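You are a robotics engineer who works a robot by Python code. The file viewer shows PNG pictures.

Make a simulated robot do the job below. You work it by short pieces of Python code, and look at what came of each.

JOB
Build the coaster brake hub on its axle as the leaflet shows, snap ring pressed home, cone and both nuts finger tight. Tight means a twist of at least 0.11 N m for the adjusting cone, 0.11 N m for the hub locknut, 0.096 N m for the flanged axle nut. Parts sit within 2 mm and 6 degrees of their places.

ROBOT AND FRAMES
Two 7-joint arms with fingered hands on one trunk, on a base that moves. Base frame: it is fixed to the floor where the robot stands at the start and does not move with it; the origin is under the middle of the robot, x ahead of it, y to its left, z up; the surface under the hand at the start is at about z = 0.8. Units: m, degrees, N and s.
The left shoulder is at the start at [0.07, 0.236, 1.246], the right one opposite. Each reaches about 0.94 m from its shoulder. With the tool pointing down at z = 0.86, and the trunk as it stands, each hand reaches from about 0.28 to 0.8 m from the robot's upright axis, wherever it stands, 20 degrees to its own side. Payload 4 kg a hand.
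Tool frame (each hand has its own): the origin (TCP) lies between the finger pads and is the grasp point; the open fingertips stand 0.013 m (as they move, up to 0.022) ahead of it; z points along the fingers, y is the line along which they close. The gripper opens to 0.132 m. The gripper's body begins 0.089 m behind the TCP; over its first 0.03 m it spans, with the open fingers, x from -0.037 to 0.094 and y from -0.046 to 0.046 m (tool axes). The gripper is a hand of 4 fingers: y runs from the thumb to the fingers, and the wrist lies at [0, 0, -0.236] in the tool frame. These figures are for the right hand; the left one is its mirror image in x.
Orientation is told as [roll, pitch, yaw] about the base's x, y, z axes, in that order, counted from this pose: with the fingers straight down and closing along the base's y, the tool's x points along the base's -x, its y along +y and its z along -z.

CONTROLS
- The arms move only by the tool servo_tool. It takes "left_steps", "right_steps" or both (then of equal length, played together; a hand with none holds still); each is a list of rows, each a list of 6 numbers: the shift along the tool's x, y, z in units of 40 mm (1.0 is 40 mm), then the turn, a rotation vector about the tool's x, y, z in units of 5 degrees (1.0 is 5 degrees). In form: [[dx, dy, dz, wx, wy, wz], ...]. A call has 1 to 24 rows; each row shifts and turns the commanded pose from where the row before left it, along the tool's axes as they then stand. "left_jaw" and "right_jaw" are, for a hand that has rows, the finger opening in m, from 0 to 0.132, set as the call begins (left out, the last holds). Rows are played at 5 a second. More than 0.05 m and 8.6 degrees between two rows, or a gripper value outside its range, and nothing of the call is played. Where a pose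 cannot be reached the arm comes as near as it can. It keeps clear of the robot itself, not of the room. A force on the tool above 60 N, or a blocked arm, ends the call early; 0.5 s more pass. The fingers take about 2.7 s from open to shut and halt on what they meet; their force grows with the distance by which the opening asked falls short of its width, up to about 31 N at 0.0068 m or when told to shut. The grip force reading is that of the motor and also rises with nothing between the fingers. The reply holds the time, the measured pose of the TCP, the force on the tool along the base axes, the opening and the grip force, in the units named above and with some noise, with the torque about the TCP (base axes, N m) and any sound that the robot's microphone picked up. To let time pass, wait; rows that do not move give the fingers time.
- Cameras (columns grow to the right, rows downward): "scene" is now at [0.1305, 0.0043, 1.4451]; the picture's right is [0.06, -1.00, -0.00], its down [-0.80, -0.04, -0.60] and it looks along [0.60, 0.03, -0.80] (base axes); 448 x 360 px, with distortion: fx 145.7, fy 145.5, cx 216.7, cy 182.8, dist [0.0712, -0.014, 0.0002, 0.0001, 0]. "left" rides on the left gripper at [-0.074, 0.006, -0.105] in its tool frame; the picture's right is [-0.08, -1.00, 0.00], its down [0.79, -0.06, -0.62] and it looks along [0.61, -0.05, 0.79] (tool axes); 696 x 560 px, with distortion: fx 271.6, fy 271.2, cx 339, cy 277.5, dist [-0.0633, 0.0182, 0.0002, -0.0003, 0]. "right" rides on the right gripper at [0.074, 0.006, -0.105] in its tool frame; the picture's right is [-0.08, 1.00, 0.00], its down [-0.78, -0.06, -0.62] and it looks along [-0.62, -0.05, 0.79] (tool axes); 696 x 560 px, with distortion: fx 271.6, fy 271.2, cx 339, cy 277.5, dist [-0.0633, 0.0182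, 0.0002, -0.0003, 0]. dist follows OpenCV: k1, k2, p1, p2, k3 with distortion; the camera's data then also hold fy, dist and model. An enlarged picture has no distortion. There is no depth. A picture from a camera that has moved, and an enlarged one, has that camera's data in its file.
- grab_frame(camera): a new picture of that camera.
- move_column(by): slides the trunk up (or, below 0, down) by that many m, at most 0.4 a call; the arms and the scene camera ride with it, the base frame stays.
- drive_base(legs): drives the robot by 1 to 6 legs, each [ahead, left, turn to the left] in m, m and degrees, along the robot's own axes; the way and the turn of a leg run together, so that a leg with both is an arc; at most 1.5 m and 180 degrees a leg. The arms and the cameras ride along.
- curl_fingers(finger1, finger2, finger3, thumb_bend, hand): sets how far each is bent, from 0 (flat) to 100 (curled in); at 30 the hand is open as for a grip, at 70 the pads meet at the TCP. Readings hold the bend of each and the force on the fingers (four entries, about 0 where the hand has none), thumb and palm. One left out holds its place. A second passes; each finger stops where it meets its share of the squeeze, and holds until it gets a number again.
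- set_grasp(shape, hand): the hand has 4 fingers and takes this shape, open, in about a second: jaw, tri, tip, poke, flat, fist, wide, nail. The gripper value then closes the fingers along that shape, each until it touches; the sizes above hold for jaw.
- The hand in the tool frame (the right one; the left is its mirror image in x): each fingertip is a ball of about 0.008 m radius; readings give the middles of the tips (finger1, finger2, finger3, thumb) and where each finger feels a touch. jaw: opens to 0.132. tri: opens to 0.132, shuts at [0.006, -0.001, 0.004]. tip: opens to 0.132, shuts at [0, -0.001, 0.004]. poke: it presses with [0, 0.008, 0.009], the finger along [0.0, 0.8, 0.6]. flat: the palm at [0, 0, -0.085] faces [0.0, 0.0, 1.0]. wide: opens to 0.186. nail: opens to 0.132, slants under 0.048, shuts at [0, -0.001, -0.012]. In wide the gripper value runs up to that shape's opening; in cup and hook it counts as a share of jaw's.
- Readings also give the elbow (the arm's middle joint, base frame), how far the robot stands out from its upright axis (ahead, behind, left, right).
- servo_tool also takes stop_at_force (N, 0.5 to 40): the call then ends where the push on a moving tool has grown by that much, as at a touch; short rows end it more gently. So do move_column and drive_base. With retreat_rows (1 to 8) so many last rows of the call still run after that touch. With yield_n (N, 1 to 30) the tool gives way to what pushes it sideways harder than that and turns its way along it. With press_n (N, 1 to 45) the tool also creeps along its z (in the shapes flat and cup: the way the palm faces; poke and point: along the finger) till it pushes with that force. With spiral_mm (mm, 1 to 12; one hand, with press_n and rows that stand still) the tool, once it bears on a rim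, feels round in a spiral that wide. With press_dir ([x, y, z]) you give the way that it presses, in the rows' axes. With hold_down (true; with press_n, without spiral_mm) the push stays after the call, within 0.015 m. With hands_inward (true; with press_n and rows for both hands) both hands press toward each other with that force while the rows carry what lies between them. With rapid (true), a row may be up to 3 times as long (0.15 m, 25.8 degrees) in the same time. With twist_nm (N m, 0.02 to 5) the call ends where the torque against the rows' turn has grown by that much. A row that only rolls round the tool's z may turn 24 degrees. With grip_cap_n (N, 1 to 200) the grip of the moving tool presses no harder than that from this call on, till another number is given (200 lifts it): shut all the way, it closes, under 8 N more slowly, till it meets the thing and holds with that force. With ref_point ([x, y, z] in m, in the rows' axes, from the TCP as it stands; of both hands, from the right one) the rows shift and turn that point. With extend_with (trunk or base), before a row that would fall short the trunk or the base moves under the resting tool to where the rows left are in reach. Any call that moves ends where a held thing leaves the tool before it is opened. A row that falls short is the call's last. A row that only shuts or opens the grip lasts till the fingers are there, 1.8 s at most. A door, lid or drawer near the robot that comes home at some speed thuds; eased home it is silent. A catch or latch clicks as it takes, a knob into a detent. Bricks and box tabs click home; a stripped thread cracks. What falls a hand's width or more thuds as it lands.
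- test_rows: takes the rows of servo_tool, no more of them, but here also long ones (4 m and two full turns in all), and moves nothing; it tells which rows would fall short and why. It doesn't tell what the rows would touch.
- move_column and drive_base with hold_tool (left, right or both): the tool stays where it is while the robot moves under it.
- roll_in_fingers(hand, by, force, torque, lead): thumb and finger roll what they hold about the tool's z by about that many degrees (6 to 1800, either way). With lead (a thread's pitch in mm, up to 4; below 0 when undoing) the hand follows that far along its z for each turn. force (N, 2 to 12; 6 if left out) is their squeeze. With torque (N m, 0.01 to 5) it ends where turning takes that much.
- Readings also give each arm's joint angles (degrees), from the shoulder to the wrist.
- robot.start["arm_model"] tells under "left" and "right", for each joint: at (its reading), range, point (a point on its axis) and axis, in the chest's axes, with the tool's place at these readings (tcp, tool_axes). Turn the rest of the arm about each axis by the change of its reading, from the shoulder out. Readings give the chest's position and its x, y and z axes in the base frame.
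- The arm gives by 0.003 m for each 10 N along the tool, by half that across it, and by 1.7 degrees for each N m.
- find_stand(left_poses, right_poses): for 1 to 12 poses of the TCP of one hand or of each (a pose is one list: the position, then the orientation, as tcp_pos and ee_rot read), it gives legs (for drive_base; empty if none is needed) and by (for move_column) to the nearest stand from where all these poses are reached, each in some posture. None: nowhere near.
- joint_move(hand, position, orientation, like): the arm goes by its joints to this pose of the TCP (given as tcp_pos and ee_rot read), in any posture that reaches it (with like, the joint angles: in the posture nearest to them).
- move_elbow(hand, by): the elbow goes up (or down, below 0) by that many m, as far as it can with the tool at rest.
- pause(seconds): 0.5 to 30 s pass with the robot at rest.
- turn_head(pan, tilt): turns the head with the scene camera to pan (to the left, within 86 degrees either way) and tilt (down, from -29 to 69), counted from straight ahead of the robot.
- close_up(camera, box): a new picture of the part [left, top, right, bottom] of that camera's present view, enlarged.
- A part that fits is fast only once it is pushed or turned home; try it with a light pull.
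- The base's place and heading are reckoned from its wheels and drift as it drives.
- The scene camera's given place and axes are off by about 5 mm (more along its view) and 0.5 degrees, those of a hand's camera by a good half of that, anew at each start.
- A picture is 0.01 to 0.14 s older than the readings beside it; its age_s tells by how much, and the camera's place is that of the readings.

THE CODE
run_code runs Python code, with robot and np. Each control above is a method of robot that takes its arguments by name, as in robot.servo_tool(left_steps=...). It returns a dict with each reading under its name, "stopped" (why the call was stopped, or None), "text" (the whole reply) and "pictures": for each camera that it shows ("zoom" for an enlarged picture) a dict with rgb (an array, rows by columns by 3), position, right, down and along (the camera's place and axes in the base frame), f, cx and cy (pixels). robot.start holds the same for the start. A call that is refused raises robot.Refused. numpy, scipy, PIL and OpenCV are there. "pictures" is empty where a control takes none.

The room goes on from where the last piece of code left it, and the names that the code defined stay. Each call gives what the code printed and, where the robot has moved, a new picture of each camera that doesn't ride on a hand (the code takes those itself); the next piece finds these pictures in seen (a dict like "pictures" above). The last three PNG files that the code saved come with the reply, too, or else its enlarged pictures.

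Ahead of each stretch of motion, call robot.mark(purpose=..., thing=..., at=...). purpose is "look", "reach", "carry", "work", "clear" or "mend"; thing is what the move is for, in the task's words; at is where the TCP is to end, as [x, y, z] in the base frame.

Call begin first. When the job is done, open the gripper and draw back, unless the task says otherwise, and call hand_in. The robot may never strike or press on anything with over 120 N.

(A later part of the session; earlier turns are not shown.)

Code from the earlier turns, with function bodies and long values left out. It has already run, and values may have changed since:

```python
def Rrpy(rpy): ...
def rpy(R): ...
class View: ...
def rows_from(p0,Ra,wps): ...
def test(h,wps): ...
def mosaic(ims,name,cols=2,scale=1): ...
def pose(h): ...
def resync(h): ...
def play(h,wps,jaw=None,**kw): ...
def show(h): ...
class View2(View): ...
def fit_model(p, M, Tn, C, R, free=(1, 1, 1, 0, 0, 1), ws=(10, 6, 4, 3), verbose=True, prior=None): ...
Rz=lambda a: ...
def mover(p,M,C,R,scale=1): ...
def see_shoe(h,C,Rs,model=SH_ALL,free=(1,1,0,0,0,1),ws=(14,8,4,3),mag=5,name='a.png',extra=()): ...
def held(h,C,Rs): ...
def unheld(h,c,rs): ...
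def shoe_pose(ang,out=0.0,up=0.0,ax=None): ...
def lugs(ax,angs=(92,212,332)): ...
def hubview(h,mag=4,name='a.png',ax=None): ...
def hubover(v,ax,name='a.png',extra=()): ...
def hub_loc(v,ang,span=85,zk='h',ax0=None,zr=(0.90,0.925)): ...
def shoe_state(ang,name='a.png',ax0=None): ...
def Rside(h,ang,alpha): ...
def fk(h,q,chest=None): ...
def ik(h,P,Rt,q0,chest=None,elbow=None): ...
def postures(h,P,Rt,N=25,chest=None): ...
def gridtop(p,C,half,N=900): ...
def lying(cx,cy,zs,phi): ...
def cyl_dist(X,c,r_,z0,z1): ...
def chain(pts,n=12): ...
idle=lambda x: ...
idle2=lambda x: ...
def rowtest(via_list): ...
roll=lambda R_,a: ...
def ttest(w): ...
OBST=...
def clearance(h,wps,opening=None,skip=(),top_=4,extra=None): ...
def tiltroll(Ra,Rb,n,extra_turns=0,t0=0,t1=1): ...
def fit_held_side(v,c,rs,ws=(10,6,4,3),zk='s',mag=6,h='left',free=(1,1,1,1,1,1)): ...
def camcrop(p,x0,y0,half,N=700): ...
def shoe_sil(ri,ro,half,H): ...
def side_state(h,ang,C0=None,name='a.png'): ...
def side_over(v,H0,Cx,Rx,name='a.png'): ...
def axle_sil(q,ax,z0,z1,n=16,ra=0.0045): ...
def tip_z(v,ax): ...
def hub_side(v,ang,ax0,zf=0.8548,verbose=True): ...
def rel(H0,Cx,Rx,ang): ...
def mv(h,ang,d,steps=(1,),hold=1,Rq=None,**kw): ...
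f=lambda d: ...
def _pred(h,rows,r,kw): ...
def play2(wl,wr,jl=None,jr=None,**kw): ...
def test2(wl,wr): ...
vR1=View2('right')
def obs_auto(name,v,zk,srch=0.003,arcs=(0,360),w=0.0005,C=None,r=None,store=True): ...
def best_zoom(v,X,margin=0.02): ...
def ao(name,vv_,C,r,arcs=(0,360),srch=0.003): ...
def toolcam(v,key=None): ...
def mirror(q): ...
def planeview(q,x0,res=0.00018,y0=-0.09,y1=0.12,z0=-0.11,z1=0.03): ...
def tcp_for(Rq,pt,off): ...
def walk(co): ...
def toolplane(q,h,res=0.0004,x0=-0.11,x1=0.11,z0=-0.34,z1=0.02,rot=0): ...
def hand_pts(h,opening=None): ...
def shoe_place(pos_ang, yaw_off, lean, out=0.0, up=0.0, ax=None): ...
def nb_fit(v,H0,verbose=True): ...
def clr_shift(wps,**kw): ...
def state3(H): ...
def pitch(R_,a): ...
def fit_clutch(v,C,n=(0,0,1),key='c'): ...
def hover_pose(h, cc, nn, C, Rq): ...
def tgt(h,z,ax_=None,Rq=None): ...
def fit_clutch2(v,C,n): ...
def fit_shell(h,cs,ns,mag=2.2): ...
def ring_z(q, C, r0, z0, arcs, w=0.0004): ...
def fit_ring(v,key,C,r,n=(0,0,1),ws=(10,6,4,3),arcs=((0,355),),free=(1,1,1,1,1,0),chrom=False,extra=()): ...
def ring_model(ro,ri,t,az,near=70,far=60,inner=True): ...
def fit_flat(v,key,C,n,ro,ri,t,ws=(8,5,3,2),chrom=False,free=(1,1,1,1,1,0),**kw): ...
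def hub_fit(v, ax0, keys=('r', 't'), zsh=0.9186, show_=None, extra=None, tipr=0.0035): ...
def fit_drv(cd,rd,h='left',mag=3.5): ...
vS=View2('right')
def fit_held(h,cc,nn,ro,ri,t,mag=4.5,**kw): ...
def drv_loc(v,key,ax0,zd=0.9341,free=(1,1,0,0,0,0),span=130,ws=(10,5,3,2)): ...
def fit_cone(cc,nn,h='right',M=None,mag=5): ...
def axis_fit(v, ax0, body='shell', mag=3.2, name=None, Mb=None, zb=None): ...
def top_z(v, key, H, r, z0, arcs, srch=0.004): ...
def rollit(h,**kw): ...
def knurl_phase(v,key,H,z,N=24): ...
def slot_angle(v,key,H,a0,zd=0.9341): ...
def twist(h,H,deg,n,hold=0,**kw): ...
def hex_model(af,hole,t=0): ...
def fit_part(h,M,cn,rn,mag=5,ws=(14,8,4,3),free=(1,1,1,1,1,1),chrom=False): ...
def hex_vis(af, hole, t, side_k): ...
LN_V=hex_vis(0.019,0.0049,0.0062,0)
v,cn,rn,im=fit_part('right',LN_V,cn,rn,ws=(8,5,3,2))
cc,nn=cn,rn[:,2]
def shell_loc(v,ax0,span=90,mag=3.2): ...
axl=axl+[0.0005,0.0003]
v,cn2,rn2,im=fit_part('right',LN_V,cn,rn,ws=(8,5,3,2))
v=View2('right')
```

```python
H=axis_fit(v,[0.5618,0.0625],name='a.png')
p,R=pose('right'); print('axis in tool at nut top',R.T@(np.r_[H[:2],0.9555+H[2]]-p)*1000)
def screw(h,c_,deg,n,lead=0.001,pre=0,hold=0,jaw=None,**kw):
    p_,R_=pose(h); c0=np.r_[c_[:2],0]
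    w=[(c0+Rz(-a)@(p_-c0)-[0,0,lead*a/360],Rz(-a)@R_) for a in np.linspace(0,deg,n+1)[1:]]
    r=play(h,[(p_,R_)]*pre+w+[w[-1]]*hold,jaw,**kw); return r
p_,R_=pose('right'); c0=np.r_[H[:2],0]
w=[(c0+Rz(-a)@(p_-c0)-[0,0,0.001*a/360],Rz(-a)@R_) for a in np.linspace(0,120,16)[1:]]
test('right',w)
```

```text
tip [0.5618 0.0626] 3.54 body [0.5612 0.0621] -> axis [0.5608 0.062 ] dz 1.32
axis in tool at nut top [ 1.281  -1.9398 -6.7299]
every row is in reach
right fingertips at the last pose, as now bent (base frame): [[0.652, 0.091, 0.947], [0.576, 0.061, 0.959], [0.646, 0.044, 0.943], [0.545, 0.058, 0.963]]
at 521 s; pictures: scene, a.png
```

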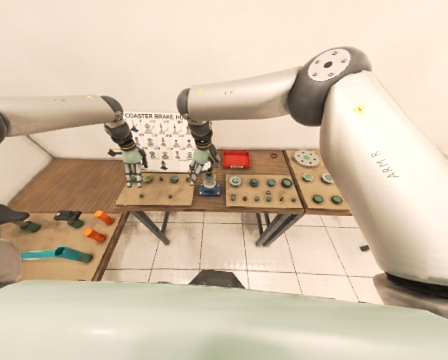

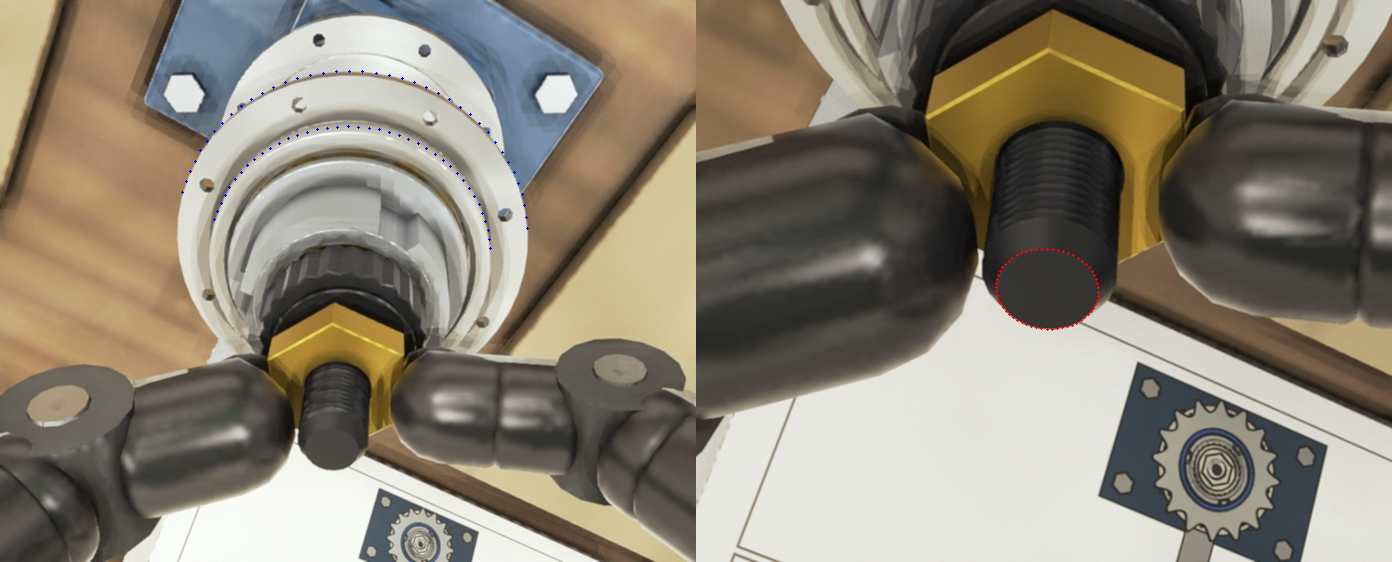

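```python
NC=np.array([0.5615,0.0622])
robot.mark(purpose='work',thing='hub locknut',at=[0.5615,0.0622,0.946])
r=screw('right',NC,120,15,hold=1,twist_nm=0.1); show('right')
v=View2('right'); H=axis_fit(v,[0.5618,0.0625]); mosaic(v.ims,'a.png')
p,R=pose('right'); print('axis in tool at nut top',R.T@(np.r_[H[:2],0.9552+H[2]]-p)*1000)
```

```text
t 524.5 stop None | pos [0.5623, 0.0616, 0.9498] rot [-3.4, 1.9, -85.4] F [-2.2, -0.3, 2.0] M [0.01, 0.03, 0.01] open 0.0125 grip 5.3
   tips [[0.0226, 0.0919, -0.0035], [0.0004, 0.0142, -0.0119], [-0.0218, 0.0823, 0.001], [0.0, -0.0174, -0.0127]] ff [0.0, 3.7, 0.0, 0.1, 6.9, 0.1] q [104.6, -4.8, -112.1, 66.8, -73.4, 26.3, 157.5]
   >> right_touch: [-, [-0.0021, 0.0068, -0.0054], -, [0.0029, -0.0125, -0.0043]]
   >> right joints allow a turn about the tool's z of: [20.0, -360.0]
   est [0.5627 0.0617 0.9497] [ -3.41   1.88 -85.36] inn [-1.  -0.4  0.2] [ 0.12 -0.08 -0.24]
tip [0.5603 0.062 ] 3.53 body [0.5608 0.0623] -> axis [0.5606 0.0624] dz 0.52
axis in tool at nut top [ 1.0775 -2.1039 -5.7865]
at 525 s; pictures: scene, a.png
```

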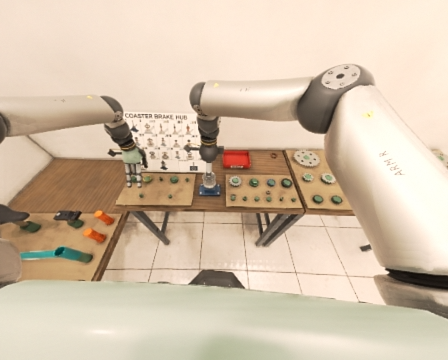

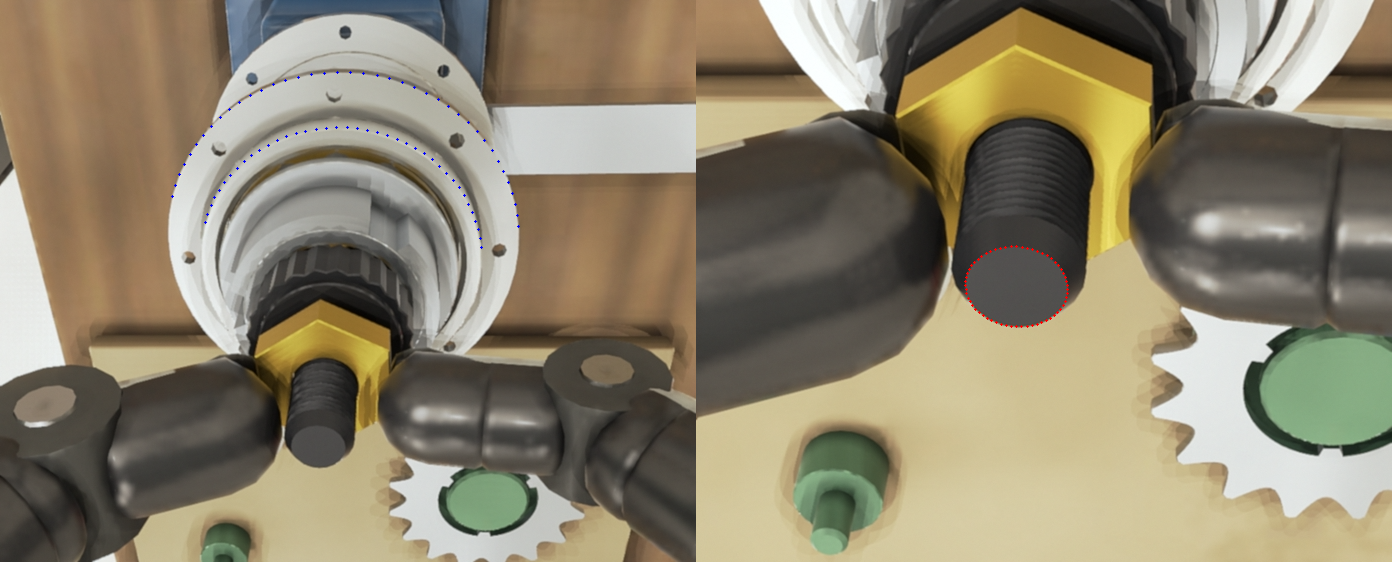

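```python
NC=np.array([0.5610,0.0622]); turned=120
def back(h,c_,deg,n,off,z,jaw,roll_=0.0):
    p_,R_=pose(h); y0=rpy(R_)[2]; r0=rpy(R_); w=[(p_,R_)]
    off0=R_.T@(np.r_[c_[:2],p_[2]]-p_)
    for t in np.arange(1,n+1)/n:
        s=min(1,t*1.5); Rq=Rrpy([r0[0]*(1-s)+roll_*s,r0[1]*(1-s),y0+deg*t]); o=off0*(1-s)+np.r_[off[:2],0]*s
        w.append((np.r_[(np.r_[c_[:2],0]-Rq@o)[:2],p_[2]*(1-s)+z*s],Rq))
    return w
w=back('right',NC,240,12,[0.0003,-0.0015],0.9497,0.022)
rows=rows_from(*pose('right'),w); print(np.array(rows).round(2))
test('right',w)
```

```text
[[ 0.    0.    0.    0.    0.    0.  ]
 [ 0.01  0.    0.    0.04 -0.27 -3.99]
 [ 0.01  0.    0.    0.03 -0.24 -3.99]
 [ 0.01  0.    0.    0.01 -0.21 -3.99]
 [ 0.01  0.    0.   -0.01 -0.18 -4.  ]
 [ 0.01  0.    0.   -0.02 -0.15 -4.  ]
 [ 0.01  0.    0.   -0.04 -0.12 -4.  ]
 [ 0.01  0.    0.   -0.06 -0.09 -4.  ]
 [ 0.01  0.    0.   -0.08 -0.06 -4.  ]
 [ 0.01  0.    0.    0.    0.   -4.  ]
 [ 0.01  0.    0.    0.    0.   -4.  ]
 [ 0.01  0.    0.    0.    0.   -4.  ]
 [ 0.01  0.    0.    0.    0.   -4.  ]]
every row is in reach
right fingertips at the last pose, as now bent (base frame): [[0.542, -0.033, 0.952], [0.554, 0.049, 0.96], [0.504, -0.004, 0.948], [0.568, 0.077, 0.962]]
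at 525 s; pictures: scene
```

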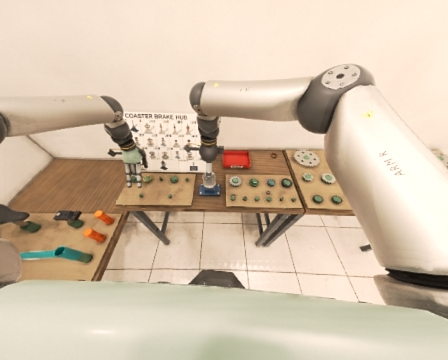

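```python
def play_fast(h,w,jaw=None,**kw):
    try: return play(h,w,jaw,**kw)
    except robot.Refused as e:
        print('refused:',str(e)[:200]); return play(h,w,jaw,rapid=True,**kw)
r=play_fast('right',w+[w[-1]],0.023); show('right')
v=View2('right'); H=axis_fit(v,[0.5612,0.0622]); 
p,R=pose('right'); print('axis in tool at nut top',R.T@(np.r_[H[:2],0.9552+H[2]]-p)*1000)
v.at('n',np.r_[H[:2],0.952],6)
mosaic([v.ims[0],v.c('n')],'a.png')
```

```text
t 528.5 stop None | pos [0.5598, 0.0614, 0.9496] rot [-0.1, -0.1, 155.1] F [-0.6, 0.7, -0.3] M [-0.02, 0.0, -0.01] open 0.0233 grip 0.0
   tips [[0.0229, 0.1032, -0.0119], [-0.0005, 0.0189, -0.0111], [-0.0233, 0.1036, -0.0115], [0.0001, -0.0213, -0.0126]] ff [0.0, 0.0, 0.0, 0.0, 0.0, 0.1] q [115.3, -8.2, -127.6, 76.9, -54.0, 33.1, -67.7]
   >> right joints allow a turn about the tool's z of: [250.0, -120.0]
   est [0.5598 0.0613 0.9496] [ -0.1   -0.1  155.08] inn [-0.3  0.4 -0.1] [0.13 0.05 0.47]
tip [0.5608 0.0626] 3.53 body [0.5615 0.0626] -> axis [0.5618 0.0622] dz 1.14
axis in tool at nut top [ 0.7653 -1.7051 -7.1048]
at 529 s; pictures: scene, a.png
```

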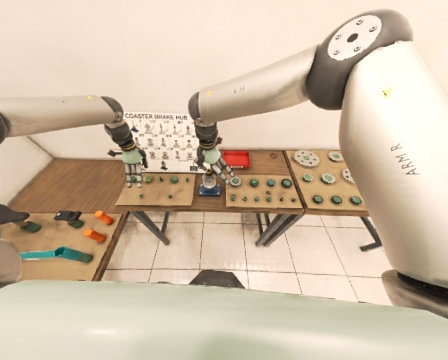

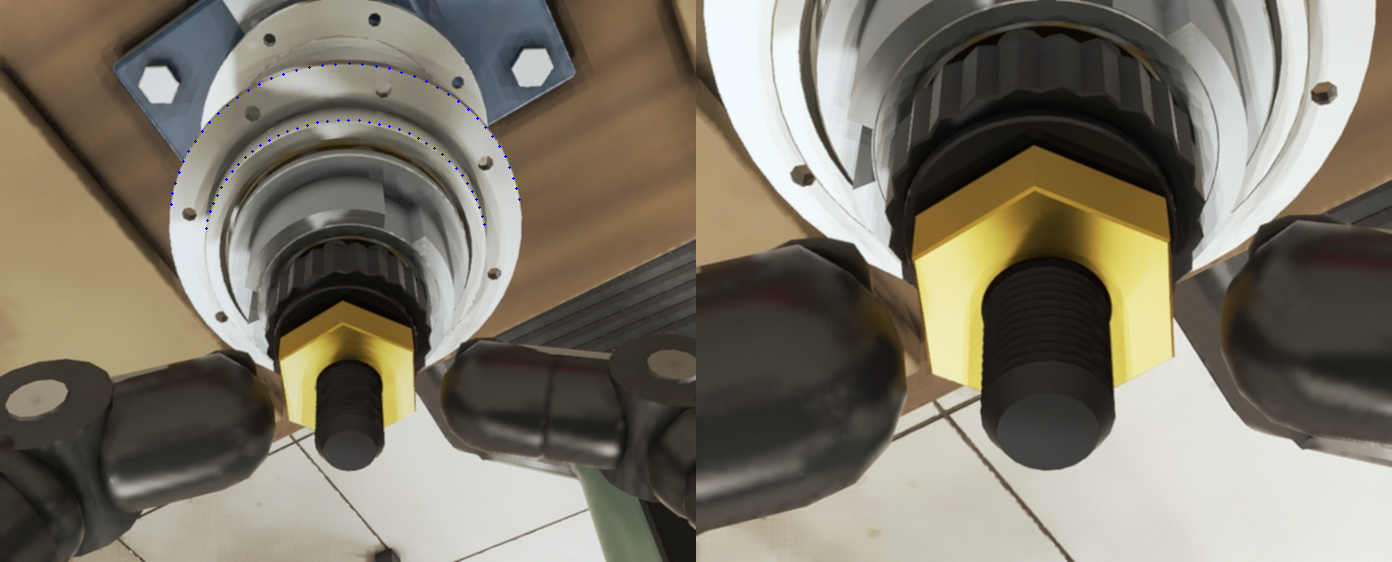

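```python
def nut_meas(v,H,z0,yaw,af=0.019,t=0.0062,key='n'):
    v.at(key,np.r_[H[:2],z0-0.002],6); q=v.c(key)
    M=hex_vis(af,0.0049,t,0); M=(M[0][48:],M[1][48:])
    C,Rr=fit_model(q,*M,np.r_[H[:2],z0+H[2]],Rz(yaw),free=(0,0,1,0,0,1),ws=(14,8,4,3),verbose=False)
    a=np.degrees(np.arctan2(Rr[1,0],Rr[0,0])); print('nut top',round(C[2]-H[2],5),'corner',round(a,1)); return C[2]-H[2],a,mover(q,M[0],C,Rr)
zt,a,im0=nut_meas(v,H,0.9552,155+180)
NC=np.array([0.5612,0.0622])
def stroke(h,c_,deg,cap=6,tw=0.08,n=None,hold=0):
    n=n or int(np.ceil(deg/20)); r=screw(h,c_,deg,n,pre=1,hold=hold,jaw=0.0,grip_cap_n=cap,twist_nm=tw)
    print('stroke t',r['t'],'stop',r['stopped'],r[h+'_tcp_pos'],r[h+'_ee_rot'],'F',r[h+'_force'],'M',r[h+'_moment'],'open',r[h+'_opening'],r[h+'_finger forces']); return r
r=stroke('right',NC,240,hold=1); turned+=240; show('right')
v=View2('right'); H=axis_fit(v,[0.5612,0.0622]); zt,a,im1=nut_meas(v,H,0.9546,-85+180)
mosaic([im0,im1],'a.png')
```

```text
nut top 0.95633 corner -23.3
stroke t 532.2 stop None [0.5627, 0.0613, 0.9497] [-0.3, -0.3, -85.3] F [0.1, 1.0, 2.6] M [-0.01, 0.0, 0.04] open 0.0129 [0.1, 5.5, 0.1, 0.0, 6.4, 0.0]
t 532.2 stop None | pos [0.5627, 0.0613, 0.9497] rot [-0.3, -0.3, -85.3] F [0.1, 1.0, 2.6] M [-0.01, 0.0, 0.04] open 0.0129 grip 5.9
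   tips [[0.0231, 0.0841, 0.0017], [-0.0001, 0.0128, -0.0118], [-0.023, 0.0782, 0.0028], [-0.0007, -0.0169, -0.0127]] ff [0.1, 5.5, 0.1, 0.0, 6.4, 0.0] q [103.0, -4.6, -108.4, 68.7, -76.7, 19.0, 158.6]
   >> right_touch: [-, [-0.0019, 0.0073, -0.0048], -, [0.0024, -0.0112, -0.0044]]
   >> right joints allow a turn about the tool's z of: [10.0, -360.0]
   est [0.5627 0.0614 0.9495] [ -0.29  -0.29 -85.28] inn [ 0.1 -0.8  1.1] [-0.22  0.24 -0.42]
tip [0.561 0.061] 3.54 body [0.5614 0.0613] -> axis [0.5612 0.0614] dz 0.45
nut top 0.95481 corner 98.5
at 532 s; pictures: scene, a.png
```

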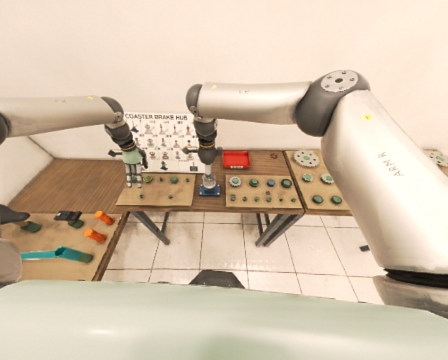

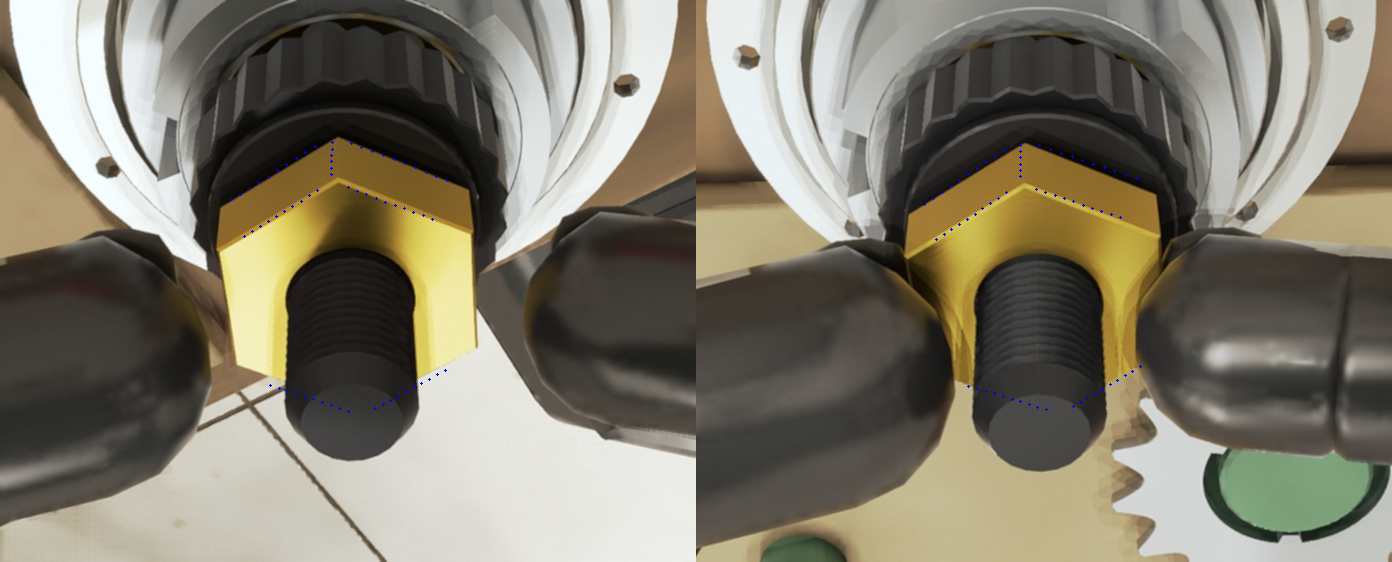

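```python
NC=np.array([0.5613,0.0618]); ims=[]
def cycle(h,c_,deg,off,jaw,dz=0.0,sdeg=None,**kw):
    w=back(h,c_,deg,int(np.ceil(deg/20)),off,pose(h)[0][2]+dz,jaw); r=play(h,w,jaw)
    print('back t',r['t'],r['stopped'],r[h+'_tcp_pos'],r[h+'_ee_rot'],'F',r[h+'_force'],'open',r[h+'_opening'])
    if r['stopped']: return r
    return stroke(h,c_,sdeg or deg,**kw)
for k in range(2):
    r=cycle('right',NC,240,[0.0003,-0.0016],0.022,dz=0.0002 if k==0 else 0,hold=1); turned+=240
    v=View2('right'); H=axis_fit(v,[0.5612,0.0618]); zt,a,im1=nut_meas(v,H,zt-0.00067,-85+180); ims.append(im1)
    if r['stopped']: break
show('right'); print(turned); mosaic(ims,'a.png')
```

```text
back t 536.2 None [0.5603, 0.0607, 0.948] [-0.2, 0.1, 154.7] F [-1.1, 0.3, -0.2] open 0.0221
stroke t 540.0 stop None [0.5612, 0.0617, 0.9493] [0.0, -0.1, -85.3] F [-0.2, 0.9, 5.6] M [0.01, 0.02, 0.01] open 0.0141 [0.0, 7.0, 0.0, 0.1, 7.5, 0.0]
tip [0.5605 0.0606] 3.55 body [0.561  0.0613] -> axis [0.5607 0.0616] dz 1.08
nut top 0.95415 corner 98.2
back t 544.3 None [0.561, 0.0594, 0.9468] [-0.1, -0.4, 155.1] F [-0.6, -0.1, -0.7] open 0.0217
stroke t 548.0 stop None [0.5629, 0.063, 0.9472] [-0.1, -0.6, -85.6] F [-1.8, 0.1, 5.1] M [0.01, 0.02, 0.02] open 0.0133 [0.0, 6.1, 0.0, 0.1, 8.3, 0.0]
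tip [0.5617 0.0617] 3.52 body [0.5621 0.0619] -> axis [0.5619 0.062 ] dz 0.35
nut top 0.95345 corner 96.7
t 548.0 stop None | pos [0.5629, 0.063, 0.9472] rot [-0.1, -0.6, -85.6] F [-1.8, 0.1, 5.1] M [0.01, 0.02, 0.02] open 0.0133 grip 5.9
   tips [[0.0232, 0.0817, 0.0027], [0.0005, 0.0128, -0.0106], [-0.0237, 0.0773, 0.0037], [0.0003, -0.0184, -0.013]] ff [0.0, 6.1, 0.0, 0.1, 8.3, 0.0] q [104.4, -5.6, -111.6, 68.9, -74.0, 21.2, 160.4]
   >> right_touch: [-, [-0.0024, 0.0073, -0.0051], -, [0.0022, -0.012, -0.0051]]
   >> right joints allow a turn about the tool's z of: [10.0, -360.0]
   est [0.5637 0.0632 0.9474] [ -0.06  -0.6  -85.62] inn [-0.5  0.4  0.7] [-0.22 -0.01 -0.68]
840
at 548 s; pictures: scene, a.png
```

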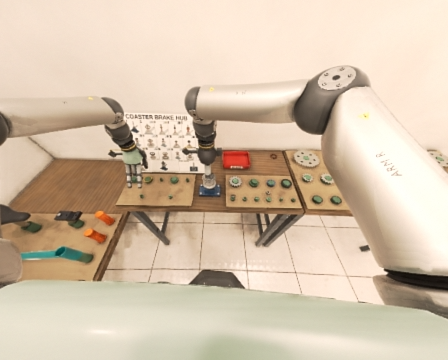

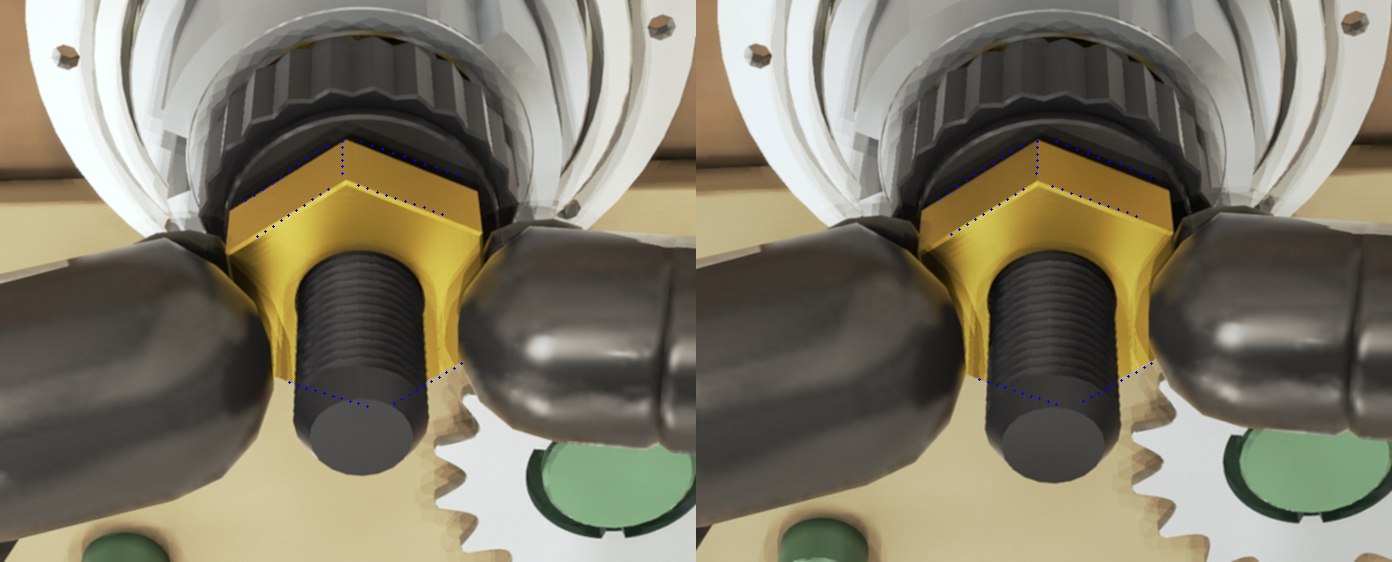

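```python
ims=[]
for k in range(2):
    r=cycle('right',NC,240,[0.0003,-0.0018],0.022,dz=0.0009 if k==0 else 0,hold=1); turned+=240
    v=View2('right'); H=axis_fit(v,[0.5612,0.0618]); zt,a,im1=nut_meas(v,H,zt-0.00067,rpy(pose('right')[1])[2]+180); ims.append(im1)
    if r['stopped']: break
show('right'); print(turned); mosaic(ims,'a.png')
```

```text
back t 553.0 None [0.5589, 0.0596, 0.9457] [0.0, -0.2, 155.0] F [0.0, 1.0, 0.0] open 0.0227
stroke t 556.7 stop None [0.5636, 0.0612, 0.9472] [0.0, -0.5, -85.5] F [-3.3, 0.0, 5.3] M [0.03, 0.03, 0.03] open 0.0138 [0.0, 4.4, 0.0, 0.1, 9.0, 0.0]
tip [0.5612 0.0616] 3.52 body [0.5616 0.0618] -> axis [0.5614 0.062 ] dz 0.43
nut top 0.95274 corner 97.3
back t 561.5 None [0.561, 0.0608, 0.9454] [-0.1, 0.0, 154.8] F [0.4, -0.4, 0.1] open 0.0228
stroke t 565.2 stop None [0.5618, 0.0624, 0.9471] [0.2, 0.1, -85.6] F [-3.3, 0.4, 4.3] M [-0.03, 0.04, 0.03] open 0.0144 [0.1, 4.4, 0.0, 0.1, 8.3, 0.0]
tip [0.561  0.0609] 3.54 body [0.5615 0.0615] -> axis [0.5612 0.0618] dz 0.99
nut top 0.9521 corner 97.9
t 565.2 stop None | pos [0.5618, 0.0624, 0.9471] rot [0.2, 0.1, -85.6] F [-3.3, 0.4, 4.3] M [-0.03, 0.04, 0.03] open 0.0144 grip 5.8
   tips [[0.0228, 0.0859, -0.0006], [0.0003, 0.0137, -0.0115], [-0.0226, 0.087, -0.0004], [0.0004, -0.0166, -0.0132]] ff [0.1, 4.4, 0.0, 0.1, 8.3, 0.0] q [102.9, -4.1, -108.9, 69.7, -75.4, 18.6, 159.8]
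   >> right_touch: [-, [-0.0034, 0.0097, -0.005], -, [0.0015, -0.0099, -0.0065]]
   >> right joints allow a turn about the tool's z of: [10.0, -360.0]
   est [0.5617 0.0627 0.9465] [  0.2    0.12 -85.57] inn [-0.6  0.4  2.1] [ 0.12 -0.29 -0.39]
1320
at 565 s; pictures: scene, a.png
```

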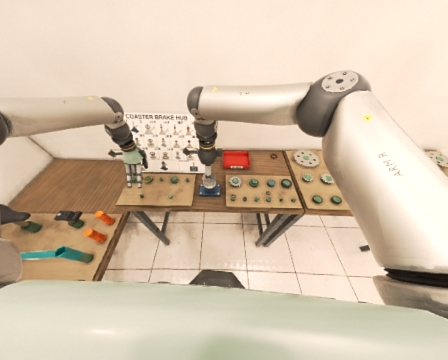

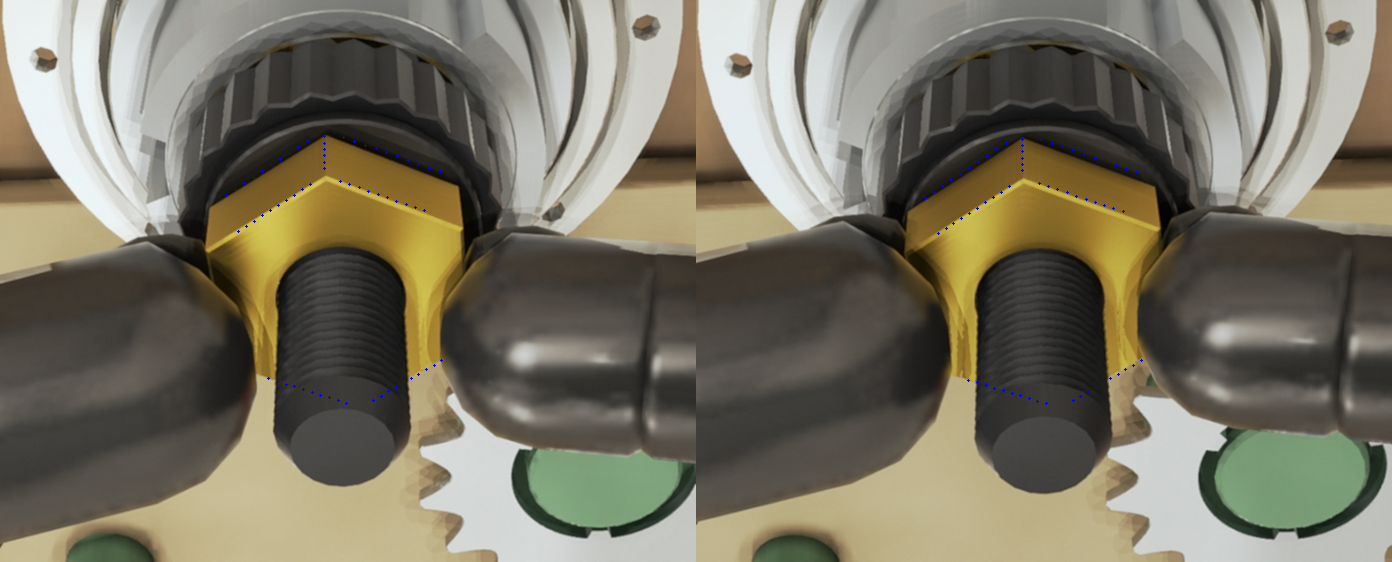

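```python
w=back('right',NC,240,12,[0.0003,-0.0009],pose('right')[0][2]+0.0015,0.022); r=play('right',w+[w[-1]],0.023); show('right')
v=View2('right'); H=axis_fit(v,[0.5612,0.0620]); zt,a,im1=nut_meas(v,H,0.9521,rpy(pose('right')[1])[2]+180)
p,R=pose('right'); print('axis in tool at nut top',R.T@(np.r_[H[:2],zt+H[2]]-p)*1000)
mosaic([v.ims[0],im1],'a.png')
```

```text
t 570.1 stop None | pos [0.5625, 0.0605, 0.9463] rot [-0.1, -0.2, 154.9] F [-0.6, -0.1, 0.4] M [-0.02, 0.04, 0.0] open 0.0233 grip 0.1
   tips [[0.0231, 0.1004, -0.0089], [0.0007, 0.0187, -0.0104], [-0.0229, 0.1, -0.01], [0.0003, -0.0211, -0.0135]] ff [0.0, 0.0, 0.0, 0.1, 0.0, 0.0] q [114.2, -8.1, -127.3, 76.0, -54.7, 32.6, -68.3]
   >> right joints allow a turn about the tool's z of: [250.0, -120.0]
   est [0.5622 0.0606 0.9466] [ -0.1   -0.19 154.88] inn [ 1.9 -0.6 -1.7] [0.18 0.14 0.47]
tip [0.5604 0.0627] 3.54 body [0.5614 0.0626] -> axis [0.5618 0.0621] dz 1.48
nut top 0.95309 corner -22.7
axis in tool at nut top [-0.931  -1.1426 -8.5947]
at 570 s; pictures: scene, a.png
```

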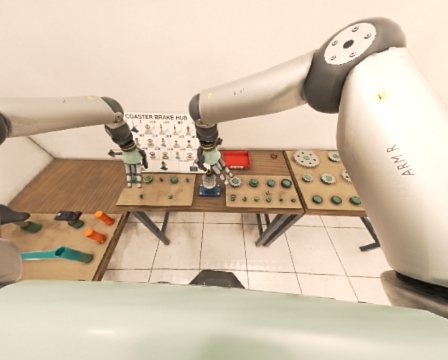

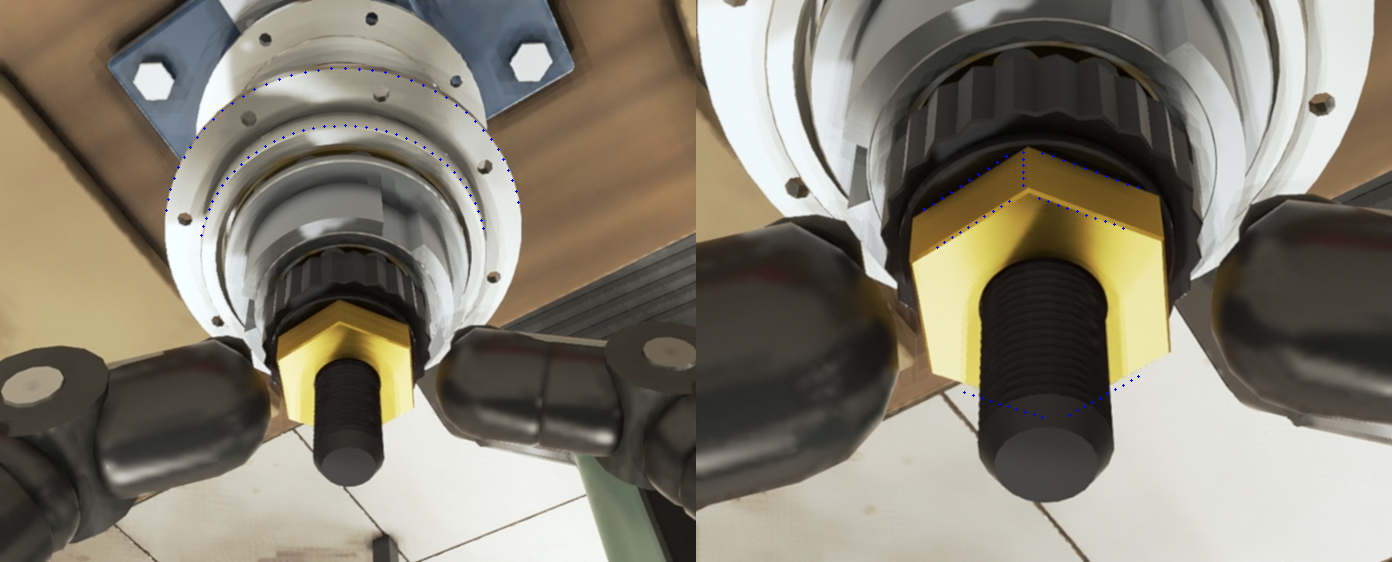

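```python
def screw_a(h,c_,angs,lead=0.001,pre=0,hold=0,jaw=None,**kw):
    p_,R_=pose(h); c0=np.r_[c_[:2],0]
    w=[(c0+Rz(-a)@(p_-c0)-[0,0,lead*a/360],Rz(-a)@R_) for a in angs]
    return play(h,[(p_,R_)]*pre+w+[w[-1]]*hold,jaw,**kw)
p,R=pose('right'); c_=(p+R@np.array([0.0,-0.0009,0]))
r=screw_a('right',c_,np.cumsum([15]*5+[10]+[6]*17),pre=1,jaw=0.0,grip_cap_n=16,twist_nm=0.15); show('right')
v=View2('right'); H=axis_fit(v,[0.5612,0.0620]); zt,a,im1=nut_meas(v,H,0.9517,rpy(pose('right')[1])[2]+180)
mosaic([v.ims[0],im1],'a.png')
```

```text
t 574.0 stop stopped in row 13 (right hand): the torque grew by the amount asked; the commanded pose is now the measured one | pos [0.5595, 0.0619, 0.9465] rot [0.1, -0.2, 39.3] F [-1.9, -0.6, 0.4] M [-0.02, -0.01, 0.01] open 0.0121 grip 15.6
   tips [[0.0227, 0.0786, 0.0034], [-0.0004, 0.0137, -0.0114], [-0.023, 0.0776, 0.0047], [0.0003, -0.0171, -0.0118]] ff [0.1, 13.3, 0.0, 0.0, 13.2, 0.0] q [106.1, -4.7, -113.3, 72.1, -71.1, 22.4, 38.1]
   >> right_touch: [-, [-0.0042, 0.0092, -0.0032], -, [0.0038, -0.0105, -0.0038]]
   >> right joints allow a turn about the tool's z of: [140.0, -230.0]
   >> stopped in row 13 (right hand): the torque grew by the amount asked; the commanded pose is now the measured one
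   est [0.5595 0.062  0.9465] [ 0.1  -0.2  38.59] inn [-3.5 -0.4  1.1] [ 0.17  0.07 71.46]
tip [0.5621 0.0626] 3.51 body [0.5619 0.0623] -> axis [0.5617 0.0622] dz 0.54
nut top 0.95202 corner -139.3
at 574 s; pictures: scene, a.png
```

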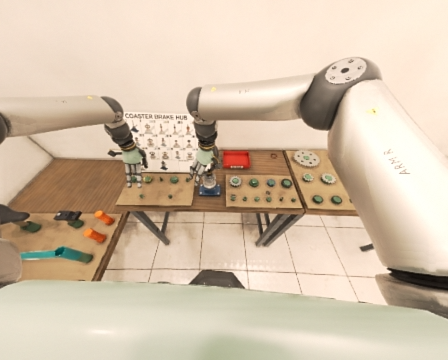

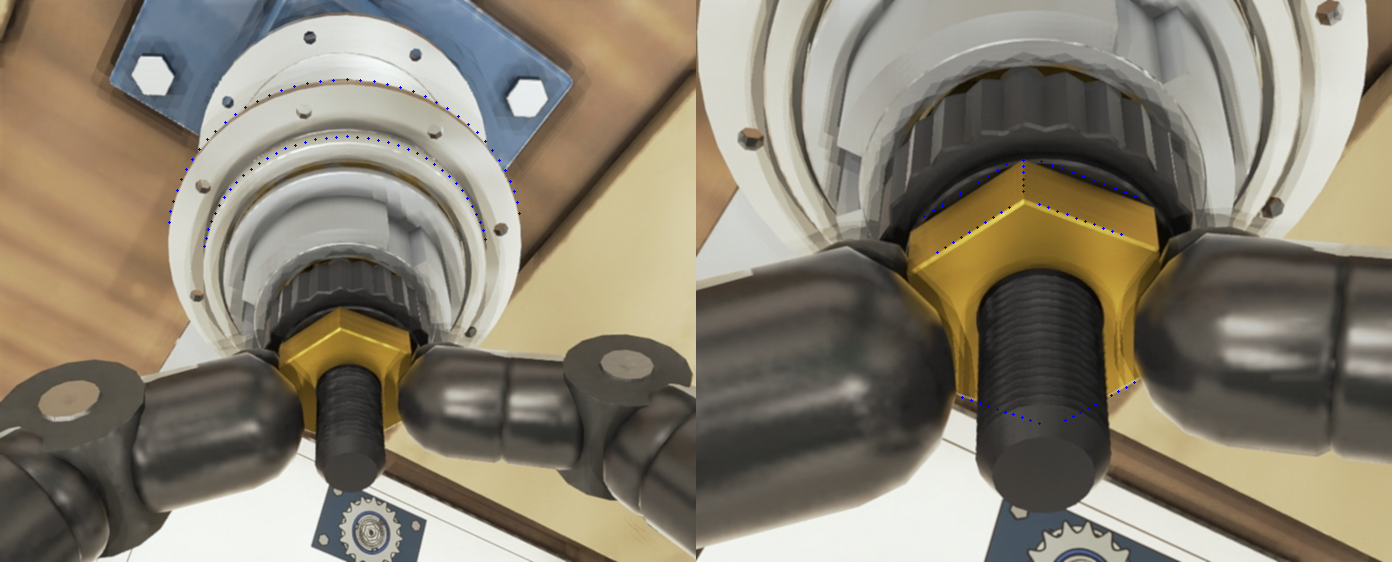

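```python
resync('right'); p,R=pose('right'); c_=np.r_[H[:2],0]*0.5+0.5*(p+R@np.array([0.0,-0.0009,0]))
r=screw_a('right',c_,np.cumsum([1.0]*7),hold=4,jaw=0.0,grip_cap_n=22,twist_nm=0.26); show('right')
v=View2('right'); H=axis_fit(v,[0.5612,0.0620]); zt,a,im1=nut_meas(v,H,0.9517,rpy(pose('right')[1])[2]+180)
mosaic([v.ims[0],im1],'a.png')
```

```text
t 577.0 stop None | pos [0.5595, 0.062, 0.9468] rot [0.2, -0.1, 32.4] F [-1.9, -0.5, 1.8] M [-0.05, -0.03, 0.2] open 0.0108 grip 22.3
   tips [[0.0233, 0.0769, 0.004], [0.0006, 0.0134, -0.0102], [-0.023, 0.0776, 0.0047], [0.0004, -0.016, -0.0122]] ff [0.0, 19.7, 0.0, 0.0, 20.2, 0.1] q [106.2, -4.7, -113.5, 72.0, -70.8, 22.8, 44.9]
   >> right_touch: [-, [-0.0038, 0.0089, -0.0029], -, [0.0038, -0.0103, -0.0026]]
   >> right joints allow a turn about the tool's z of: [130.0, -240.0]
   est [0.5595 0.062  0.9466] [ 0.15 -0.15 32.35] inn [-0.  -0.1  0.3] [0.03 0.14 0.1 ]
tip [0.5616 0.0629] 3.51 body [0.5619 0.0628] -> axis [0.562  0.0629] dz -0.33
nut top 0.95198 corner -143.1
at 577 s; pictures: scene, a.png
```

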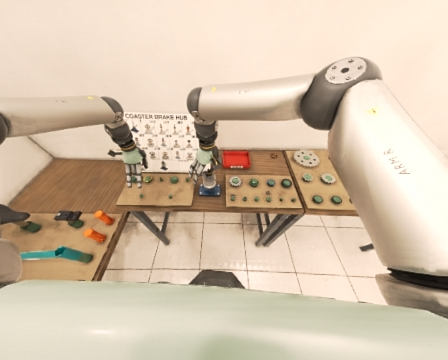

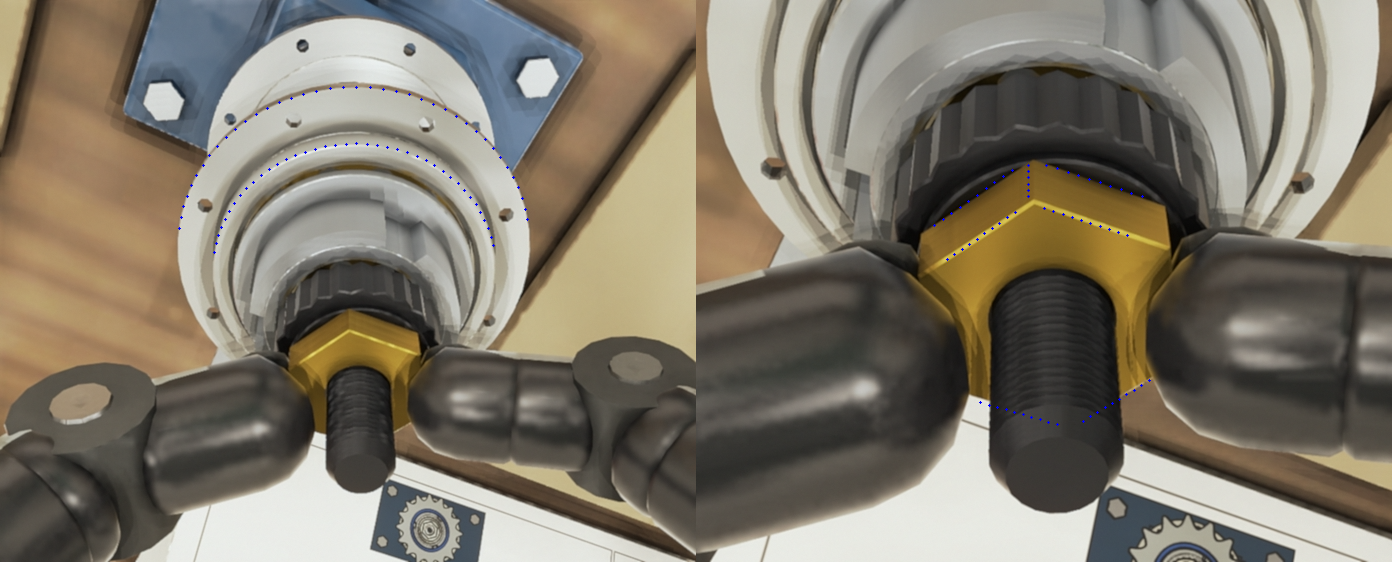

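```python
print({n:list(globals()[n].z.keys()) for n in ['vL3','vR0','vR1','vS','vK'] if n in globals()})
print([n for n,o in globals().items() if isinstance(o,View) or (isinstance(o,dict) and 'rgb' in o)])
mosaic([vR1.z['dust'],vR1.z['snap'],vR1.z['sprocket'],vS.z['aw']],'a.png')
print(OBST)
import os; print(sorted(os.listdir('.')))
```

```text
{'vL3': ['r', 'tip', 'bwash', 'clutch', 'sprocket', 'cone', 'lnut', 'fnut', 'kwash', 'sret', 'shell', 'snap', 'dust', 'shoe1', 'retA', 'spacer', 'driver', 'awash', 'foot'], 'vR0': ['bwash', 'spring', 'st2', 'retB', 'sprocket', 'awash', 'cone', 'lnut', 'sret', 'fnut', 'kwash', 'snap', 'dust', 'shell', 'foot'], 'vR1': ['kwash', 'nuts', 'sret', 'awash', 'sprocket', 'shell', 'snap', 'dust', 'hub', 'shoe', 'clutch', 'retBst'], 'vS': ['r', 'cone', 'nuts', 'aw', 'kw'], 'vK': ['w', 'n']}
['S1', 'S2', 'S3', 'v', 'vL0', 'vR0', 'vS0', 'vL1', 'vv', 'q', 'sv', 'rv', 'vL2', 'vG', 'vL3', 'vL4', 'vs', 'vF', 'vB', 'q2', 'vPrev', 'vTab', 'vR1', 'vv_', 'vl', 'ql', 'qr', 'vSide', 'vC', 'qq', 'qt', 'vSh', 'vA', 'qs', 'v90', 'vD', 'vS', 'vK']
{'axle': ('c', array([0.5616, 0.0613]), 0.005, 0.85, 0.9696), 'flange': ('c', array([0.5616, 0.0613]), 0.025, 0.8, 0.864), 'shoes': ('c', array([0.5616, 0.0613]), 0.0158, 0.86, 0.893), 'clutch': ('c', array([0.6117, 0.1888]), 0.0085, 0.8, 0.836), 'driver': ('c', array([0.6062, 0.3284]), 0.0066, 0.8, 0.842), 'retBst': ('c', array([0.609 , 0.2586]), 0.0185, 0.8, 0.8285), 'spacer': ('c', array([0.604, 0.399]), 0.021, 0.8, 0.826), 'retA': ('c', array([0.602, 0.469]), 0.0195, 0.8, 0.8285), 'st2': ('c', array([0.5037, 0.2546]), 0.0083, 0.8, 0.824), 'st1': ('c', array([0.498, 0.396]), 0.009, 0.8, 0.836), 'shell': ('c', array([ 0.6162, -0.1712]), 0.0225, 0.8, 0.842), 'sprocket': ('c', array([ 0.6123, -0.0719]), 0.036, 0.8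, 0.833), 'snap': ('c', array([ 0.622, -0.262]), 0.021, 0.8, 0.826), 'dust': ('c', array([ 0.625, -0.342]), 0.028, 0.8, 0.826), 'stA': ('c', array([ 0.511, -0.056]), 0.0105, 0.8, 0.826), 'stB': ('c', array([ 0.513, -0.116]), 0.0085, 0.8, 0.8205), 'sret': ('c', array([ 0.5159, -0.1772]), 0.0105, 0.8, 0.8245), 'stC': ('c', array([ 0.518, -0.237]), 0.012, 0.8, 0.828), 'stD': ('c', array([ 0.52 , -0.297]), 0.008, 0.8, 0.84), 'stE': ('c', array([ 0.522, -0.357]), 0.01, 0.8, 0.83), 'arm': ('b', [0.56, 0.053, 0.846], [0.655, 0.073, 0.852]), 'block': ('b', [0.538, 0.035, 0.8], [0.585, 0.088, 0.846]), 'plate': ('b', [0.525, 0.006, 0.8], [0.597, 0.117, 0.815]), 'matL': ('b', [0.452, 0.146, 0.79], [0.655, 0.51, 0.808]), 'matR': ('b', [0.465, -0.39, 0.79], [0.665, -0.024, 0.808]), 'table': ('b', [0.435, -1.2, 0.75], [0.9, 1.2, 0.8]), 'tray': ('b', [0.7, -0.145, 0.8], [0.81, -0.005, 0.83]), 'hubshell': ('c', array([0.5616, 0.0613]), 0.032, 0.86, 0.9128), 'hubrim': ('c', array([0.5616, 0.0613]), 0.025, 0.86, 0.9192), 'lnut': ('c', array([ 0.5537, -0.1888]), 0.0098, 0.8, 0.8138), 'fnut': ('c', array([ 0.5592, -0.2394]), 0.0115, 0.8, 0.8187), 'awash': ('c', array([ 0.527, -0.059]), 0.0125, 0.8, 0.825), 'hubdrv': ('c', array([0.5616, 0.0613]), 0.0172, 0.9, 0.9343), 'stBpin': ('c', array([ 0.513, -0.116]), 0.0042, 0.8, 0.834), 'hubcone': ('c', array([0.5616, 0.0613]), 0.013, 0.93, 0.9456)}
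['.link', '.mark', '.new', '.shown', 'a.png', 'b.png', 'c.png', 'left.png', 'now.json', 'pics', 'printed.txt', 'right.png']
at 577 s; pictures: a.png
```

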